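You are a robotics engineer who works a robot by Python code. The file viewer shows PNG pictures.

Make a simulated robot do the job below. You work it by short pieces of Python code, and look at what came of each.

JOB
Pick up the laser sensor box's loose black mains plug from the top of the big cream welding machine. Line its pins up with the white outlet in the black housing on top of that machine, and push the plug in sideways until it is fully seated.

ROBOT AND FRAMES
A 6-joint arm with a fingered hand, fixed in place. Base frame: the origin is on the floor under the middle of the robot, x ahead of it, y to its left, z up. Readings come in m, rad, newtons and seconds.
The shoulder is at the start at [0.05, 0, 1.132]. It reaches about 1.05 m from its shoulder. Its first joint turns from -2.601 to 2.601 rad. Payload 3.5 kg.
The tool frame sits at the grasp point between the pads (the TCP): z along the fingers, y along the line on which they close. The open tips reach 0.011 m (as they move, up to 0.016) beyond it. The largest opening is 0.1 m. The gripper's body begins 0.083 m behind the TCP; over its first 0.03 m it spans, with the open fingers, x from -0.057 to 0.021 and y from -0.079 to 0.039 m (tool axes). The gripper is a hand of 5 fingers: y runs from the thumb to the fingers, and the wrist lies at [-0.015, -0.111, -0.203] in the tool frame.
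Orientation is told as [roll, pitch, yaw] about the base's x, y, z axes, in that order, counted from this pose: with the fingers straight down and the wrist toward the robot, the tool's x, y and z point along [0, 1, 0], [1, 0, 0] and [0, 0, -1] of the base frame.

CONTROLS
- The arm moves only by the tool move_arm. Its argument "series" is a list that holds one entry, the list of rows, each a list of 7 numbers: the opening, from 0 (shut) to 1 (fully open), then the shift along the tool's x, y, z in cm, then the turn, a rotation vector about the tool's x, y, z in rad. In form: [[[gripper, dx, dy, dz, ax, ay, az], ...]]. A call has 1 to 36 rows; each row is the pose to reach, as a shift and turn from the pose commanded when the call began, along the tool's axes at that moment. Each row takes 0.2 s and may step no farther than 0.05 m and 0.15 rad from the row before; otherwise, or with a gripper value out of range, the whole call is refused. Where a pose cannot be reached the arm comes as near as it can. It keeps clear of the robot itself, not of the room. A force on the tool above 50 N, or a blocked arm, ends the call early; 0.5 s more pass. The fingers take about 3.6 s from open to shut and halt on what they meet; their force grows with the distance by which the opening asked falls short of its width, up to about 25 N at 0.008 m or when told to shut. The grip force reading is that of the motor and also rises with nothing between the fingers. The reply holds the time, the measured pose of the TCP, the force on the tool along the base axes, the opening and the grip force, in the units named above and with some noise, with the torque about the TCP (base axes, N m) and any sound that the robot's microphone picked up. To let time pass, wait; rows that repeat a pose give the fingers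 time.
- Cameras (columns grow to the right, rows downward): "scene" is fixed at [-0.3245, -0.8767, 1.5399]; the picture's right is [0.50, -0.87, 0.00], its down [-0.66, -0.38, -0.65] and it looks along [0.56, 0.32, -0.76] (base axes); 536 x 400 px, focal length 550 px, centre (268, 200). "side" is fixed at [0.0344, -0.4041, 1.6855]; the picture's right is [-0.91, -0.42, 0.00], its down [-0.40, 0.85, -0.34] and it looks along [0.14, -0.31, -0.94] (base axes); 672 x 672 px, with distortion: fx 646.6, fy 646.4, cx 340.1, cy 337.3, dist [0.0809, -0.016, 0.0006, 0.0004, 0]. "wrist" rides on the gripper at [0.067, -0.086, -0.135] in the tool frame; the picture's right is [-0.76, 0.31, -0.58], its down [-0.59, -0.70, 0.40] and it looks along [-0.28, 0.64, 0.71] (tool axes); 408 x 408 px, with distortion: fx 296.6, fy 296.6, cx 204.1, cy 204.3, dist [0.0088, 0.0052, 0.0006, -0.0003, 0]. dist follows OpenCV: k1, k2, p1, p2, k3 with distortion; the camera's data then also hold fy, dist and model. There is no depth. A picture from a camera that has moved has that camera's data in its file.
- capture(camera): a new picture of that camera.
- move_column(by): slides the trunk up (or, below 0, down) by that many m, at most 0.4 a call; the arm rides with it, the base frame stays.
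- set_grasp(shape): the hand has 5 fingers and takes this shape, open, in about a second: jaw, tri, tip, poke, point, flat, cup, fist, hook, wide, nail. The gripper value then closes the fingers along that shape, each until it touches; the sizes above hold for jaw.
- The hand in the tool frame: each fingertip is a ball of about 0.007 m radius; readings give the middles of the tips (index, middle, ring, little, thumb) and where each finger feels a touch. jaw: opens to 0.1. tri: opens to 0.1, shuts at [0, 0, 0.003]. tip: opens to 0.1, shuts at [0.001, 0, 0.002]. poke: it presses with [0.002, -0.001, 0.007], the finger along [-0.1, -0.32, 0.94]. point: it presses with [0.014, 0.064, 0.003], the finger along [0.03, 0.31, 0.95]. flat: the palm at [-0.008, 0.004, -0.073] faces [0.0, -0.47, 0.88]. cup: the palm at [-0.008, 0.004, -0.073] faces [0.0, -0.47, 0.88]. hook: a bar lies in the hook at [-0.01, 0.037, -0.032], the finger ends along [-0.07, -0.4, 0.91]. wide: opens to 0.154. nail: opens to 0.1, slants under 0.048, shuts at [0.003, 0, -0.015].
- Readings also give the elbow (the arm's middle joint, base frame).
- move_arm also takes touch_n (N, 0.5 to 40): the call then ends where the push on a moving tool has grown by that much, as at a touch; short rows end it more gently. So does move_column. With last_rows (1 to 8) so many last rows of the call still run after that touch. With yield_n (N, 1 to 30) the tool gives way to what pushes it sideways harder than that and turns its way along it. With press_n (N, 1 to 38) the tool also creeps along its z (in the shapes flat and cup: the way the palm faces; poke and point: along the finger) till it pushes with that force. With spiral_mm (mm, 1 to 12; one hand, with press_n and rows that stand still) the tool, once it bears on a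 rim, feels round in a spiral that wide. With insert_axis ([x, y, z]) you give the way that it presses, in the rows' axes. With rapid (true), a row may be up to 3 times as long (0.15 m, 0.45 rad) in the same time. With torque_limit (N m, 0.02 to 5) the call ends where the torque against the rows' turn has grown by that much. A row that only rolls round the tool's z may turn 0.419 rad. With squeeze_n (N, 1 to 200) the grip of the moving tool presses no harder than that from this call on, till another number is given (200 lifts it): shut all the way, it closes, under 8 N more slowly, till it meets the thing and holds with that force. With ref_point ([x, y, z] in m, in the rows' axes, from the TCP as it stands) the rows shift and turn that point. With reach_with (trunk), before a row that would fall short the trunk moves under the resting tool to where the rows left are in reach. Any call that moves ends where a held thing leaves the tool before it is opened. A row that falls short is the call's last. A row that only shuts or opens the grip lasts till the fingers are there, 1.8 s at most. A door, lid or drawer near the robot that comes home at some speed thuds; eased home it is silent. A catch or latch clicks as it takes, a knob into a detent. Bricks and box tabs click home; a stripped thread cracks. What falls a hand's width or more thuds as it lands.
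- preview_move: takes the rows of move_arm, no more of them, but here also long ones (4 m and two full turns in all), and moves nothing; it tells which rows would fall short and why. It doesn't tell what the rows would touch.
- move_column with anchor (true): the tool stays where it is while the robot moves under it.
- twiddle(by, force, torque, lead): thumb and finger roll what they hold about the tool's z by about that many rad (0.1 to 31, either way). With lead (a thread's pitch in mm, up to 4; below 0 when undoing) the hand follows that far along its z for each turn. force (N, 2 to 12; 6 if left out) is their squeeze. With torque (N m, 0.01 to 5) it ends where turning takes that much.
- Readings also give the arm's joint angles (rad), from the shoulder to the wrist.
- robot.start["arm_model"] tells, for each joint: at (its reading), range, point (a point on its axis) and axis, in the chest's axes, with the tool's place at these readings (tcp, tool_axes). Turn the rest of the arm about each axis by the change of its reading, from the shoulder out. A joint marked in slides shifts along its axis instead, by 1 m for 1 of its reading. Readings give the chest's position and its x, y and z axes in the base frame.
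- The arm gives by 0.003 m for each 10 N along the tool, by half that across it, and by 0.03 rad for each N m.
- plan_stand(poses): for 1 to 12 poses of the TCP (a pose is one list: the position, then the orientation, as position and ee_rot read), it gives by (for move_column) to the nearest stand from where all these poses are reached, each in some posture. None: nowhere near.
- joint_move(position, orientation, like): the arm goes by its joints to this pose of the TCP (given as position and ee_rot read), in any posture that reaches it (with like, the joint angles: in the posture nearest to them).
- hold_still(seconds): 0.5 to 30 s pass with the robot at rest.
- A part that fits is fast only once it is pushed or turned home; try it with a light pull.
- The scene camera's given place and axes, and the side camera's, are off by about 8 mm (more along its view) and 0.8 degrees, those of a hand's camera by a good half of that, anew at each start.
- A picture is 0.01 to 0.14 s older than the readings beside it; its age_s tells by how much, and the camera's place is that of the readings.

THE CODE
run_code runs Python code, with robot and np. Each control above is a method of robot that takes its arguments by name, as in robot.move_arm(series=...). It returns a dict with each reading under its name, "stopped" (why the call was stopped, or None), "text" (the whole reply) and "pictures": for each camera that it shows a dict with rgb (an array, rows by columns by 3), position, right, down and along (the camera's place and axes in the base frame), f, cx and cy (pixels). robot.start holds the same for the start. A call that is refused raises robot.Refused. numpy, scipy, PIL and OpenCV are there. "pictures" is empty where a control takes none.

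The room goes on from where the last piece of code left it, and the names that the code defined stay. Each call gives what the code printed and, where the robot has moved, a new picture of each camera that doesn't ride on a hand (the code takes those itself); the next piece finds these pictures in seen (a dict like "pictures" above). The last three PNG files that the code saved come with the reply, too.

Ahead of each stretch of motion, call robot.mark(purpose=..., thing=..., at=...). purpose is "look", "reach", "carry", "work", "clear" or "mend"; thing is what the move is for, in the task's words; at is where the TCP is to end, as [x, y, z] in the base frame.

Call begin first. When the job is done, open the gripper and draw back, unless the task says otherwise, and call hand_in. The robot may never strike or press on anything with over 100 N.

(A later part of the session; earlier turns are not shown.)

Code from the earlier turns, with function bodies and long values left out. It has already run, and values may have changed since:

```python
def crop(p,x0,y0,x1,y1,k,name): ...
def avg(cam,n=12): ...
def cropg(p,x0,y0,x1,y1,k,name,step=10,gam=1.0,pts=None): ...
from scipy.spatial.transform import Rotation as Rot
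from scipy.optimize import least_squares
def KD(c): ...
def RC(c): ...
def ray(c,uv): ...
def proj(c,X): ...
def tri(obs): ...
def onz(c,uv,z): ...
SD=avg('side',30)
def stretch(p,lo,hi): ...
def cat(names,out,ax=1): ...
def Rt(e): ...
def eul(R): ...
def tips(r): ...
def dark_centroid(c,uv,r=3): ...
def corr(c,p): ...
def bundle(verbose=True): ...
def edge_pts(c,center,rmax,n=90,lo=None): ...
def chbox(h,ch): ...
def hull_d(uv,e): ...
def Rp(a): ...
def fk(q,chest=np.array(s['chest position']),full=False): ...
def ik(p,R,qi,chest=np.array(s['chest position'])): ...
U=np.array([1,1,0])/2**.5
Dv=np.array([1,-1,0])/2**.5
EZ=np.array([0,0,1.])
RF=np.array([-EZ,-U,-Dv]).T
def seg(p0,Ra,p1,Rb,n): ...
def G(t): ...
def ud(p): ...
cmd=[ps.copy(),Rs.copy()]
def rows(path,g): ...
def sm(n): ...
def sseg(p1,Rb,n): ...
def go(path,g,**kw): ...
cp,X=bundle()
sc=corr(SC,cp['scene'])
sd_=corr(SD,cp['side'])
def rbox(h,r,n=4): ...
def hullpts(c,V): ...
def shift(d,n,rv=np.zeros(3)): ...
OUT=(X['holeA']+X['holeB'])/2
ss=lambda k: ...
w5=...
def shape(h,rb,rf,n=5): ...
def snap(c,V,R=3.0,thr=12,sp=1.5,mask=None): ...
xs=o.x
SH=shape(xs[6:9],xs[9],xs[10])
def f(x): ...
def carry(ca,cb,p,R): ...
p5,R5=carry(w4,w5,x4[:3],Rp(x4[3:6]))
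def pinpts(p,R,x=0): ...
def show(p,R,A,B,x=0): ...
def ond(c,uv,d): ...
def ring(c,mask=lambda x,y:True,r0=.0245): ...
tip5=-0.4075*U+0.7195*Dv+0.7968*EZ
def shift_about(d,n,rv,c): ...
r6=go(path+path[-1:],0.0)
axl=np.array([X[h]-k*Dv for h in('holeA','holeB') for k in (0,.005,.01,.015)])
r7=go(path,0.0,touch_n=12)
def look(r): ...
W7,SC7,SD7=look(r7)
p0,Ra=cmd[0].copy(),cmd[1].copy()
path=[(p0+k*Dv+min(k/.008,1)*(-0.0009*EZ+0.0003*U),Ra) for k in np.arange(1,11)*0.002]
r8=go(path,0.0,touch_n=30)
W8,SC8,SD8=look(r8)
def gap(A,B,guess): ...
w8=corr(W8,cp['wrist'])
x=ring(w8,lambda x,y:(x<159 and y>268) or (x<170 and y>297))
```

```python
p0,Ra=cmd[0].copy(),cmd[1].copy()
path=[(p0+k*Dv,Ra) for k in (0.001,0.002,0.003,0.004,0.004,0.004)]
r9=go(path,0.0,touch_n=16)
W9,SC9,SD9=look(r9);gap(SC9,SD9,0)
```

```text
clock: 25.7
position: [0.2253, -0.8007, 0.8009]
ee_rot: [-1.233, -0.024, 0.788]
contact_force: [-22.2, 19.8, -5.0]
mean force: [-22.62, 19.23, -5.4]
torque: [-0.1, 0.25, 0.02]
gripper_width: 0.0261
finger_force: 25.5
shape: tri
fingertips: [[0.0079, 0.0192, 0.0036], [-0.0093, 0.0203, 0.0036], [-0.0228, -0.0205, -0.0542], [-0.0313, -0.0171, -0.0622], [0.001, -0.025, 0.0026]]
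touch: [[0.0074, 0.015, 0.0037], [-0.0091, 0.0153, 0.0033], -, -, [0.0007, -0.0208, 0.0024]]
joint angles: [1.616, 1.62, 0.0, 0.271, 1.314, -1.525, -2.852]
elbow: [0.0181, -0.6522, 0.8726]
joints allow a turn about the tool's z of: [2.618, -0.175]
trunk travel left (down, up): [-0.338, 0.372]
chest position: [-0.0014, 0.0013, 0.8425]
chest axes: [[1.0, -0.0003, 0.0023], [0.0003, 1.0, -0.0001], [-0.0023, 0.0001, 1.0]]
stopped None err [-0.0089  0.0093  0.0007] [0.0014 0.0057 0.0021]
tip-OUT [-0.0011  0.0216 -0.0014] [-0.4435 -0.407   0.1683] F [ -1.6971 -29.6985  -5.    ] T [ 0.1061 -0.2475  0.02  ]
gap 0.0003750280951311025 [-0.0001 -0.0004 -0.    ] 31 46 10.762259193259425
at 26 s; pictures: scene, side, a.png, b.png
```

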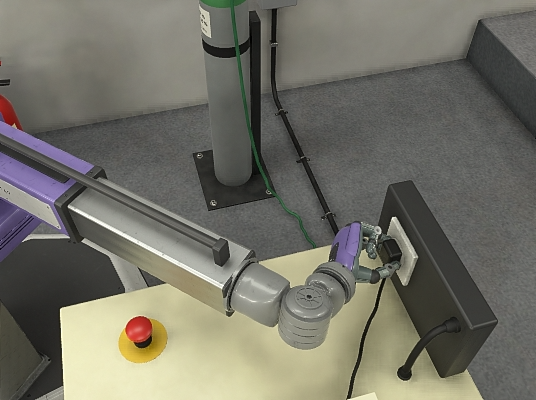

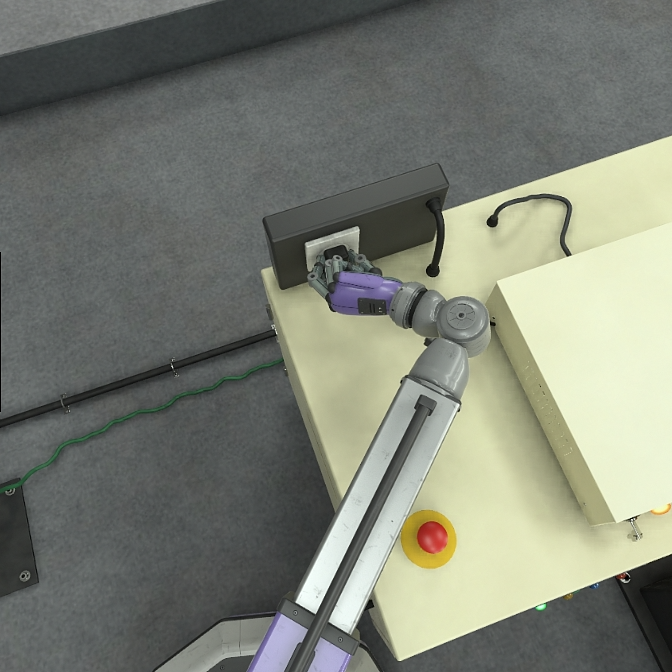

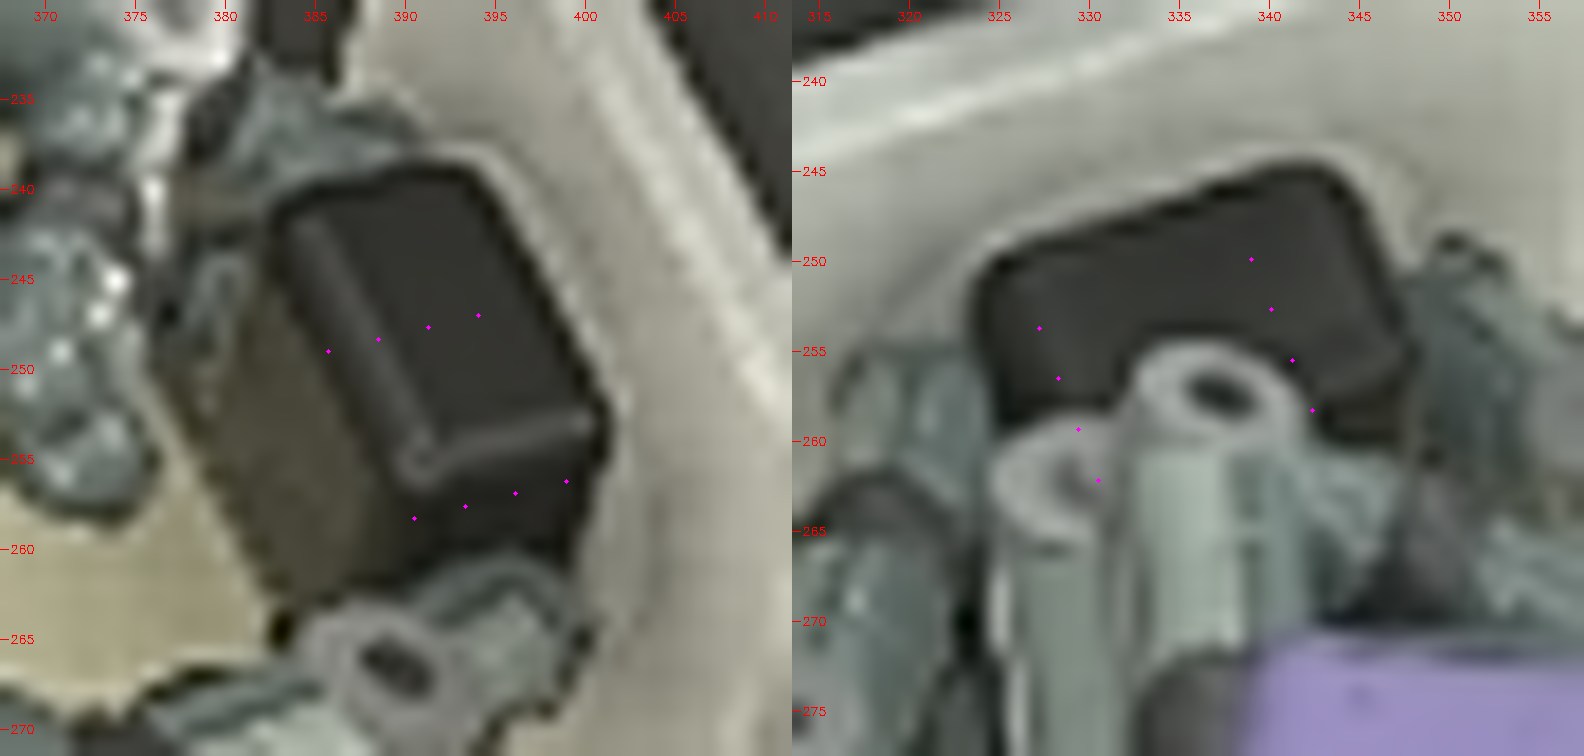

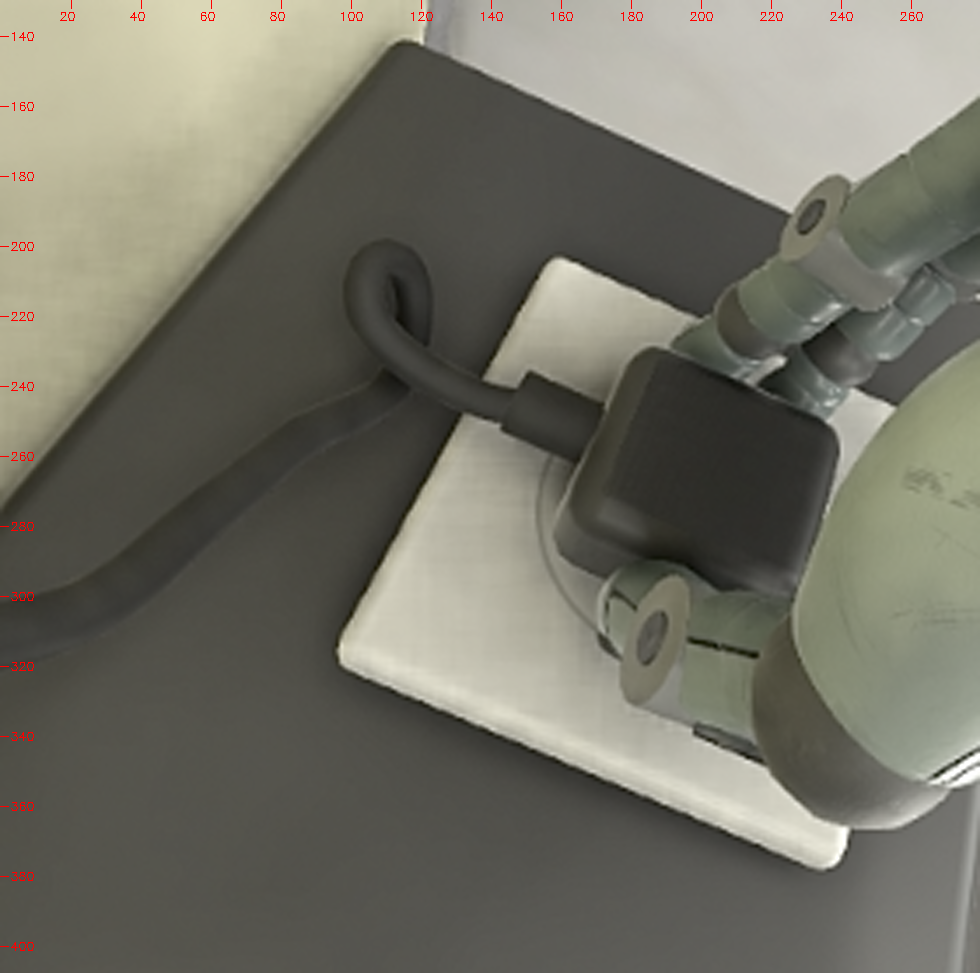

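```python
path=shift(-0.0148*Dv+0.0008*EZ,6)
r10=go(path+path[-1:]*2,0.0)
print(ud(r10['mean force']))
W10,SC10,SD10=look(r10);gap(SC10,SD10,0)
```

```text
clock: 27.5
position: [0.2246, -0.8004, 0.8011]
ee_rot: [-1.237, -0.027, 0.784]
contact_force: [-1.8, -1.6, -4.6]
mean force: [-2.61, -2.38, -5.12]
torque: [-0.1, 0.13, 0.04]
gripper_width: 0.0252
finger_force: 25.4
shape: tri
fingertips: [[0.0079, 0.0192, 0.0036], [-0.0103, 0.0203, 0.0027], [-0.0228, -0.0205, -0.0542], [-0.0313, -0.0171, -0.0622], [-0.0004, -0.025, 0.0022]]
touch: [[0.0075, 0.015, 0.004], [-0.0097, 0.0146, 0.0036], -, -, [-0.0004, -0.0214, 0.0027]]
joint angles: [1.621, 1.621, 0.0, 0.267, 1.319, -1.529, -2.854]
elbow: [0.0181, -0.6447, 0.8744]
joints allow a turn about the tool's z of: [2.618, -0.175]
trunk travel left (down, up): [-0.338, 0.372]
chest position: [-0.0004, -0.002, 0.8432]
chest axes: [[1.0, 0.0001, 0.0006], [-0.0001, 1.0, 0.0018], [-0.0006, -0.0018, 1.0]]
stopped None err [ 0.0009 -0.0009  0.0001] [ 0.0007  0.0007 -0.002 ]
[-3.5285 -0.1626 -5.12  ]
tip-OUT [-0.      0.0189 -0.0023] [-0.6886 -0.1762  0.0208] F [-2.4042 -0.1414 -4.6   ] T [ 0.0212 -0.1626  0.04  ]
gap 0.0003738424070131288 [-0.0001 -0.0004 -0.    ] 31 46 9.868514758280456
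at 28 s; pictures: scene, side, a.png, b.png
```

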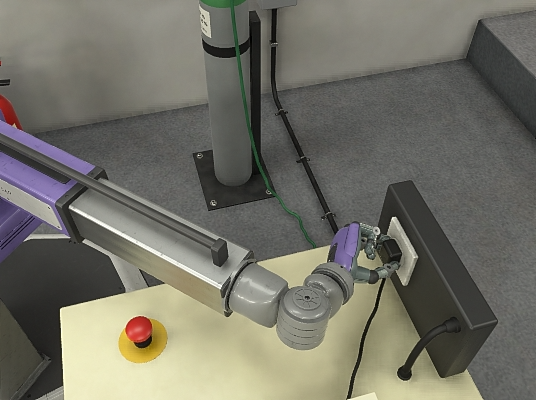

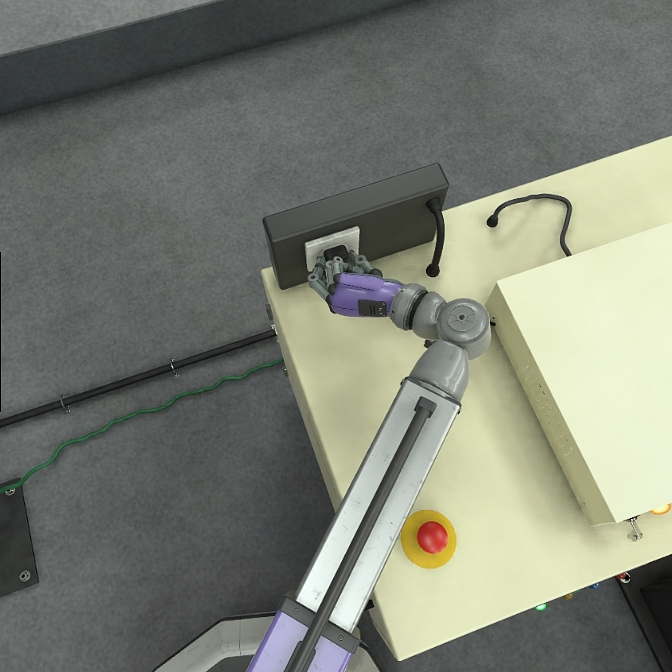

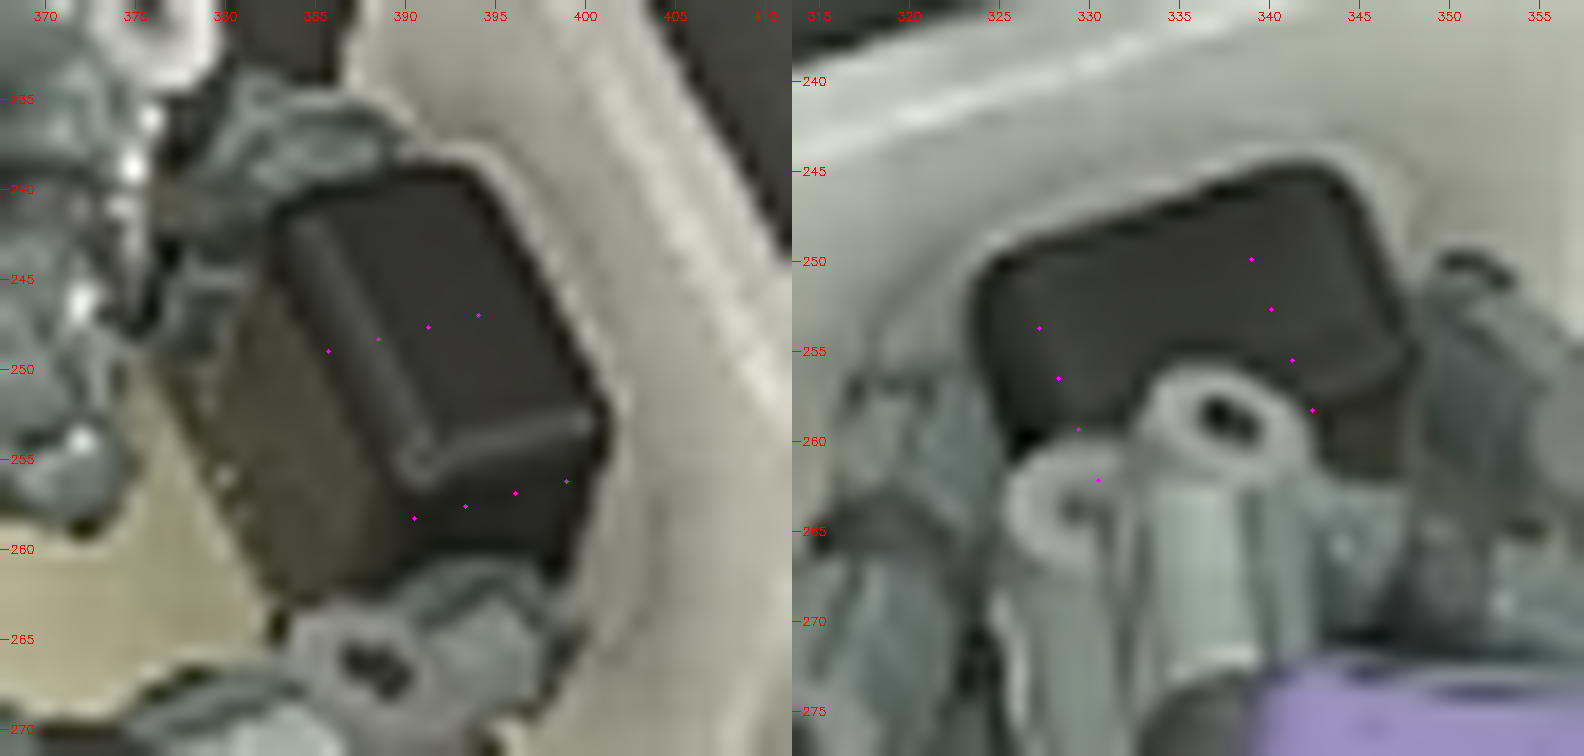

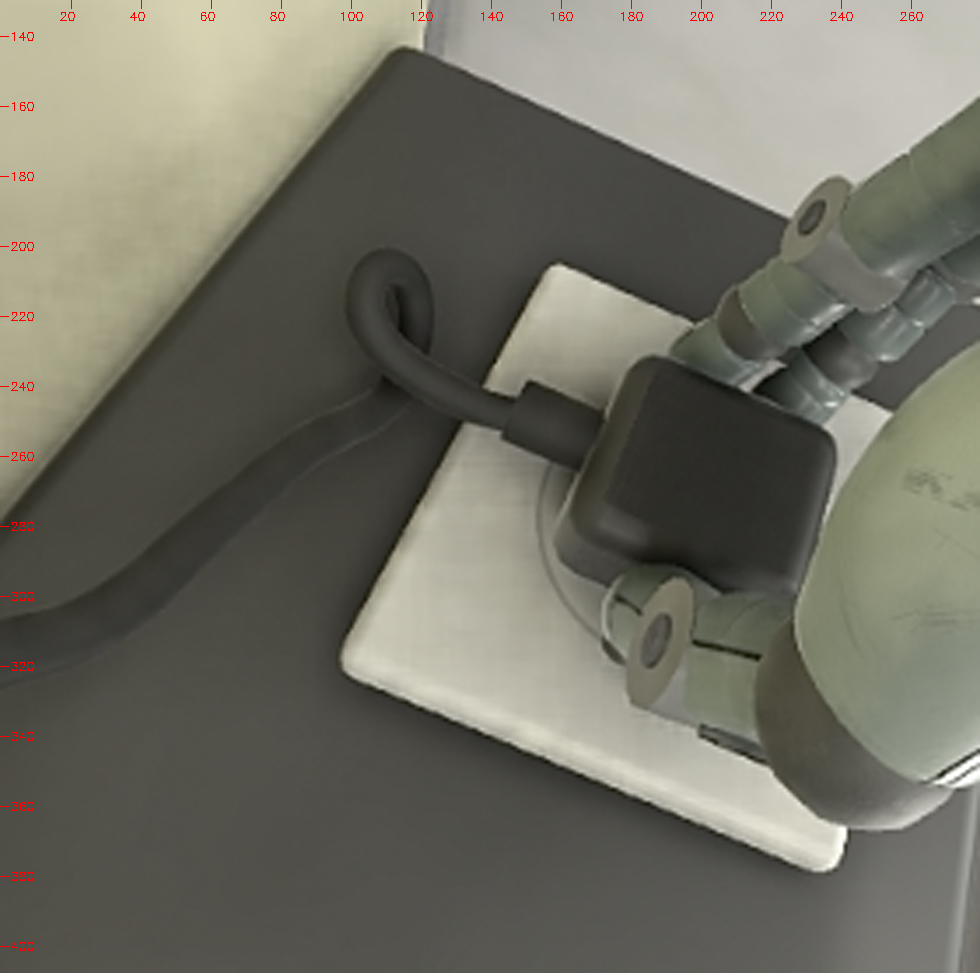

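```python
path=shift(-0.0016*Dv-0.0006*EZ-0.0003*U,2)
r11=go(path+path[-1:]*2,0.0)
print(ud(r11['mean force']))
gap(avg('scene',10),avg('side',10),0)
```

```text
clock: 28.4
position: [0.2244, -0.8001, 0.8008]
ee_rot: [-1.241, -0.026, 0.785]
contact_force: [0.9, -5.6, -3.0]
mean force: [0.42, -5.85, -3.49]
torque: [-0.05, 0.08, 0.01]
gripper_width: 0.025
finger_force: 25.2
shape: tri
fingertips: [[0.0079, 0.0192, 0.0036], [-0.0103, 0.0203, 0.0027], [-0.0228, -0.0205, -0.0542], [-0.0313, -0.0171, -0.0622], [-0.0003, -0.0261, 0.0031]]
touch: [[0.0078, 0.0152, 0.0036], [-0.0104, 0.0149, 0.0022], -, -, [0.0004, -0.0213, 0.0029]]
joint angles: [1.623, 1.62, 0.0, 0.267, 1.321, -1.527, -2.855]
elbow: [0.0199, -0.6467, 0.8752]
joints allow a turn about the tool's z of: [2.618, -0.175]
trunk travel left (down, up): [-0.338, 0.372]
chest position: [-0.0003, -0.002, 0.8433]
chest axes: [[1.0, 0.0, 0.0005], [0.0, 1.0, 0.0019], [-0.0005, -0.0019, 1.0]]
stopped None err [ 0.002  -0.0015  0.0004] [-0.0028 -0.0014 -0.0011]
[-3.8396  4.4336 -3.49  ]
gap 0.00037595232091055966 [-0.0001 -0.0004 -0.    ] 31 46 9.477664028620314
at 28 s; pictures: scene, side
```

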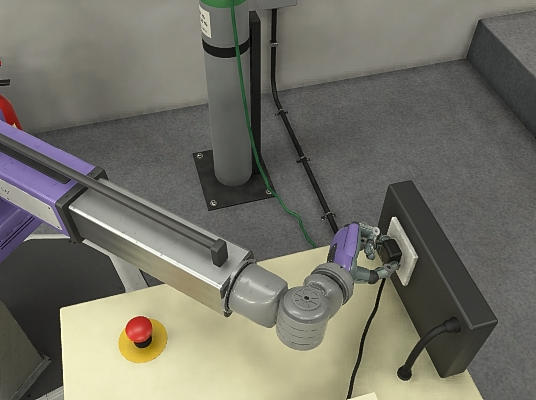

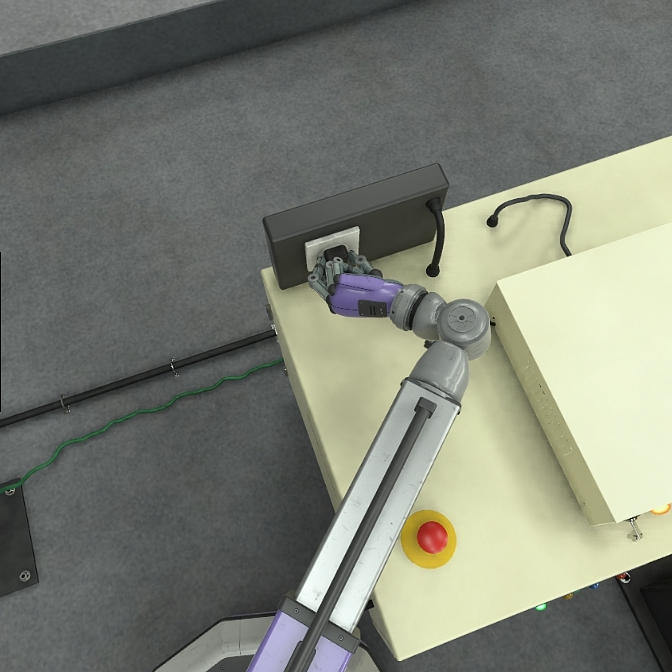

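```python
here=(cmd[0].copy(),cmd[1].copy())
back=shift(-0.12*Dv+0.07*EZ,9)
path=[here]*2+back;g=[0.55,0.55]+list(np.linspace(0.6,1.0,9))
print(robot.preview_move(series=rows(path,g))['text'])
robot.mark(purpose='clear',thing='black mains plug',at=[float(v) for v in back[-1][0]])
r12=go(path,g)
W12,SC12,SD12=look(r12);gap(SC12,SD12,0)
cropg(W12,0,0,408,408,2.5,'b.png',step=20,gam=.7)
cropg(SD,380,200,672,660,2,'t1.png',step=0);cropg(SD12,380,200,672,660,2,'t2.png',step=0);cat(['t1.png','t2.png'],'c.png')
```

```text
every row is in reach
fingertips at the last pose, as now bent (base frame): [[0.151, -0.699, 0.863], [0.154, -0.703, 0.881], [0.09, -0.697, 0.91], [0.089, -0.691, 0.922], [0.12, -0.733, 0.87]]
clock: 33.0
position: [0.1366, -0.7127, 0.8713]
ee_rot: [-1.242, -0.03, 0.784]
contact_force: [0.6, -0.4, 0.4]
torque: [0.0, -0.04, -0.01]
gripper_width: 0.0985
finger_force: 0.1
shape: tri
fingertips: [[0.0098, 0.0557, 0.0001], [-0.0092, 0.0578, 0.0037], [-0.0242, -0.0165, -0.0412], [-0.0329, -0.0166, -0.0488], [0.0003, -0.058, 0.0024]]
joint angles: [1.759, 1.728, 0.0, 0.199, 1.342, -1.686, -2.78]
elbow: [-0.054, -0.5623, 0.9354]
joints allow a turn about the tool's z of: [2.443, -0.175]
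trunk travel left (down, up): [-0.338, 0.372]
chest position: [-0.0012, -0.0006, 0.842]
chest axes: [[1.0, 0.0, 0.0008], [0.0, 1.0, 0.0009], [-0.0008, -0.0009, 1.0]]
stopped None err [-0.0009  0.001   0.0009] [-0.0007 -0.0049 -0.0021]
tip-OUT [-0.001  -0.104   0.0714] [-0.8603  0.1003  0.0314] F [0.1414 0.7071 0.4   ] T [-0.0283  0.0283 -0.01  ]
gap 0.000443076189337939 [-0.0001 -0.0004 -0.    ] 31 46 8.926631886842797
at 33 s; pictures: scene, side, a.png, b.png, c.png
```

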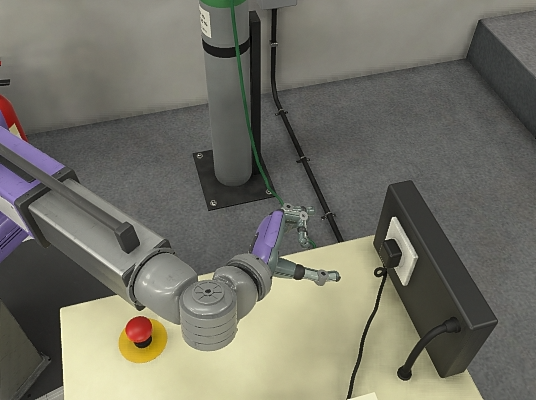

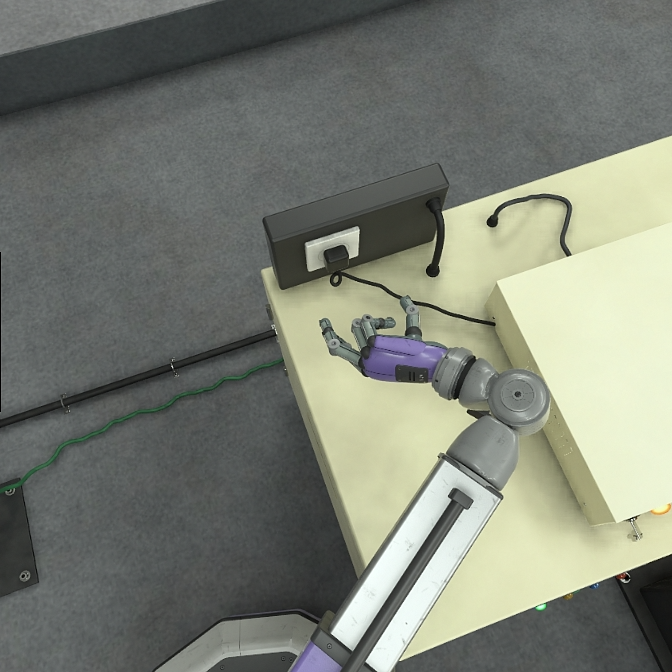

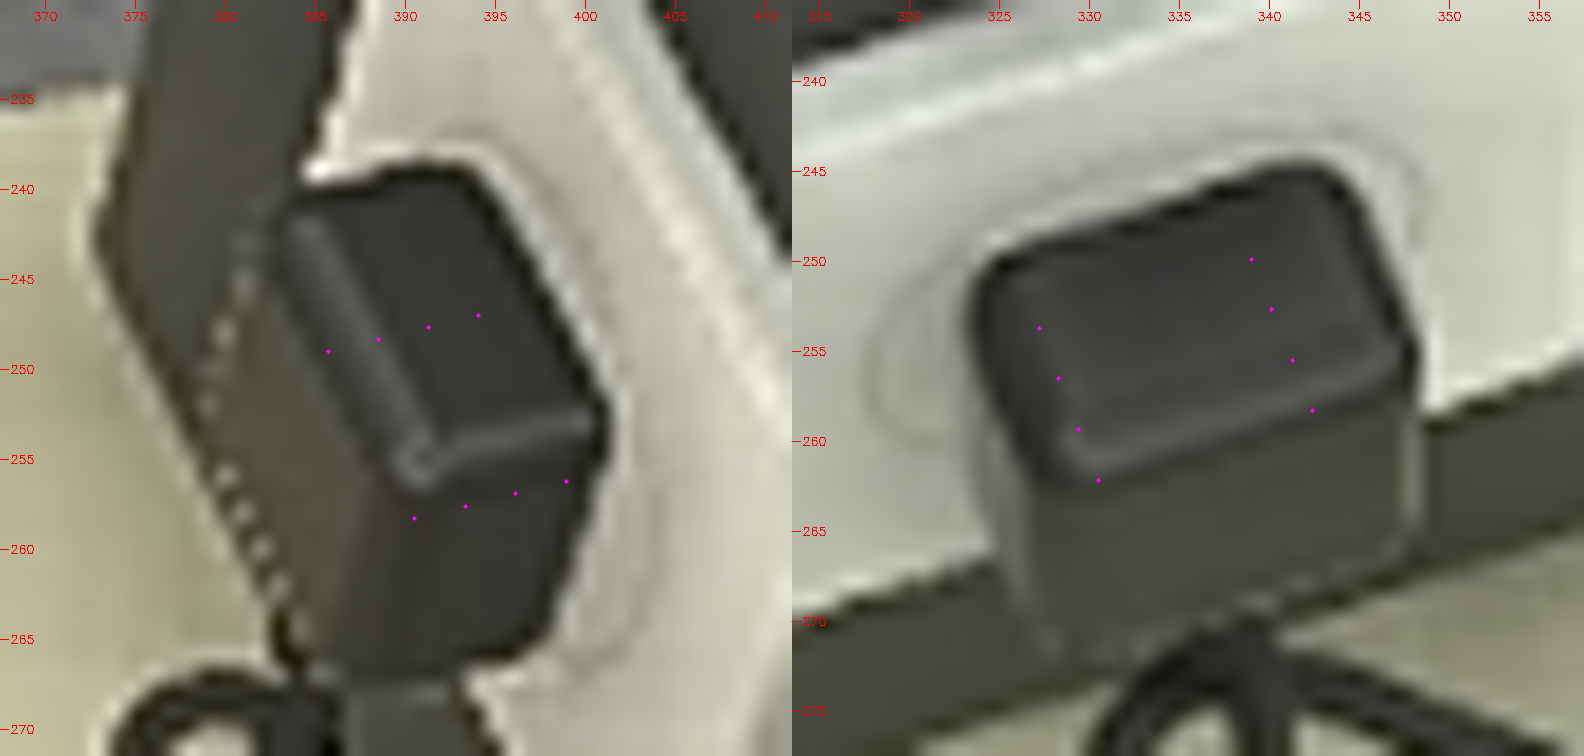

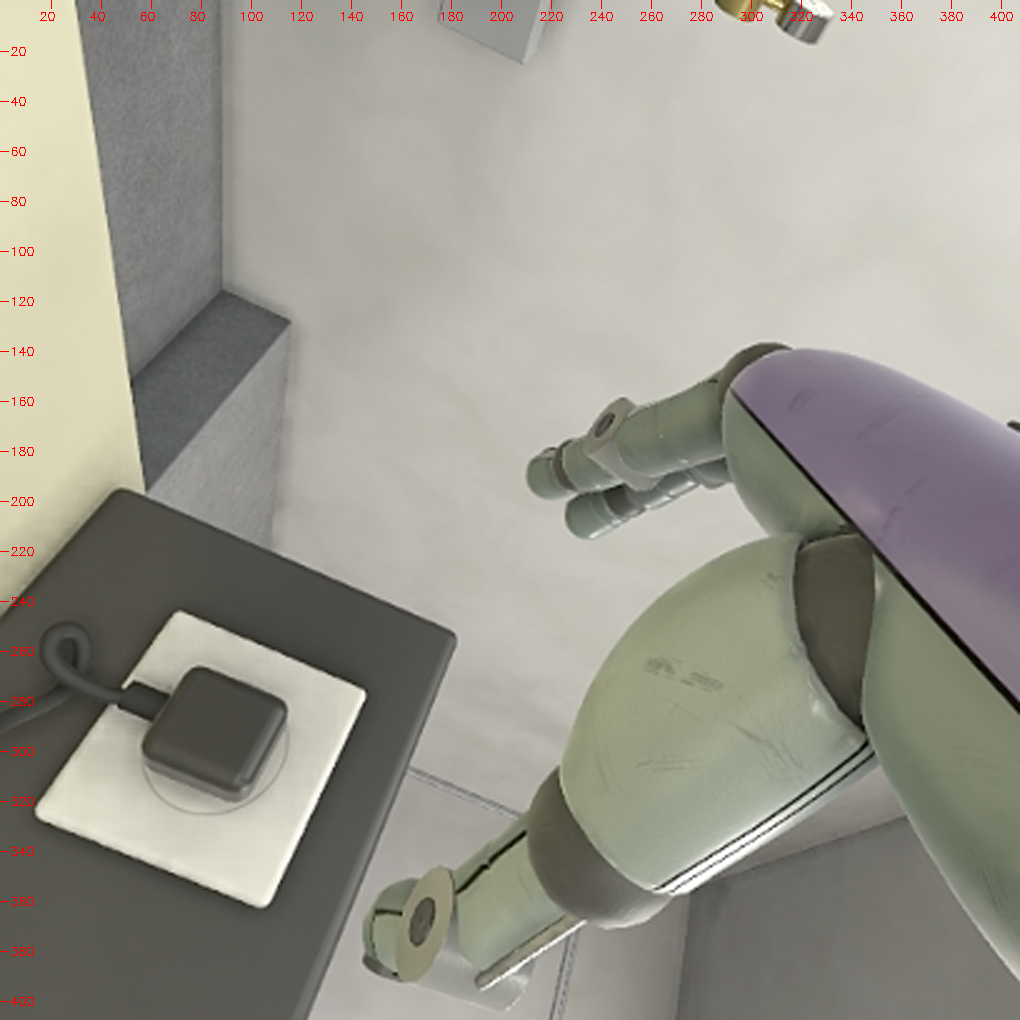

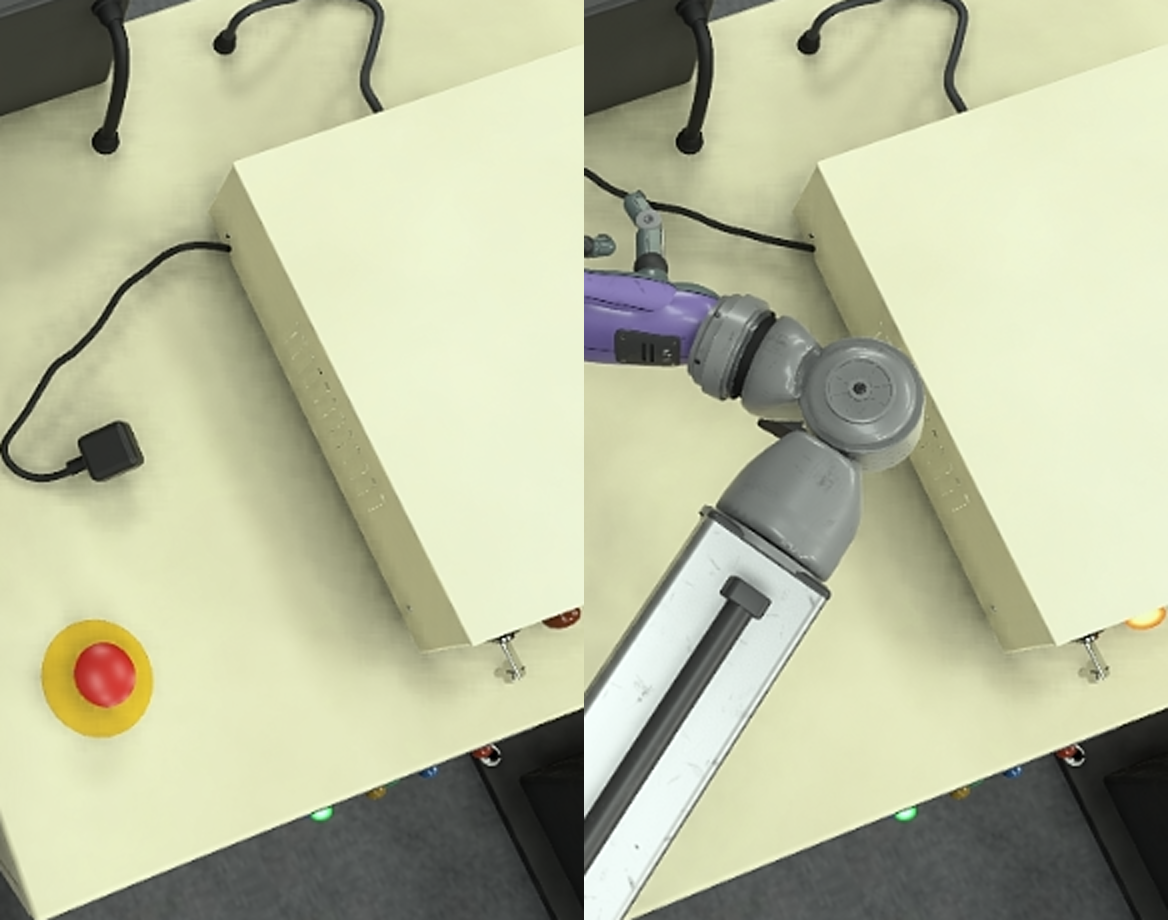

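Request:
hand_in()

```text
Handed in.
```

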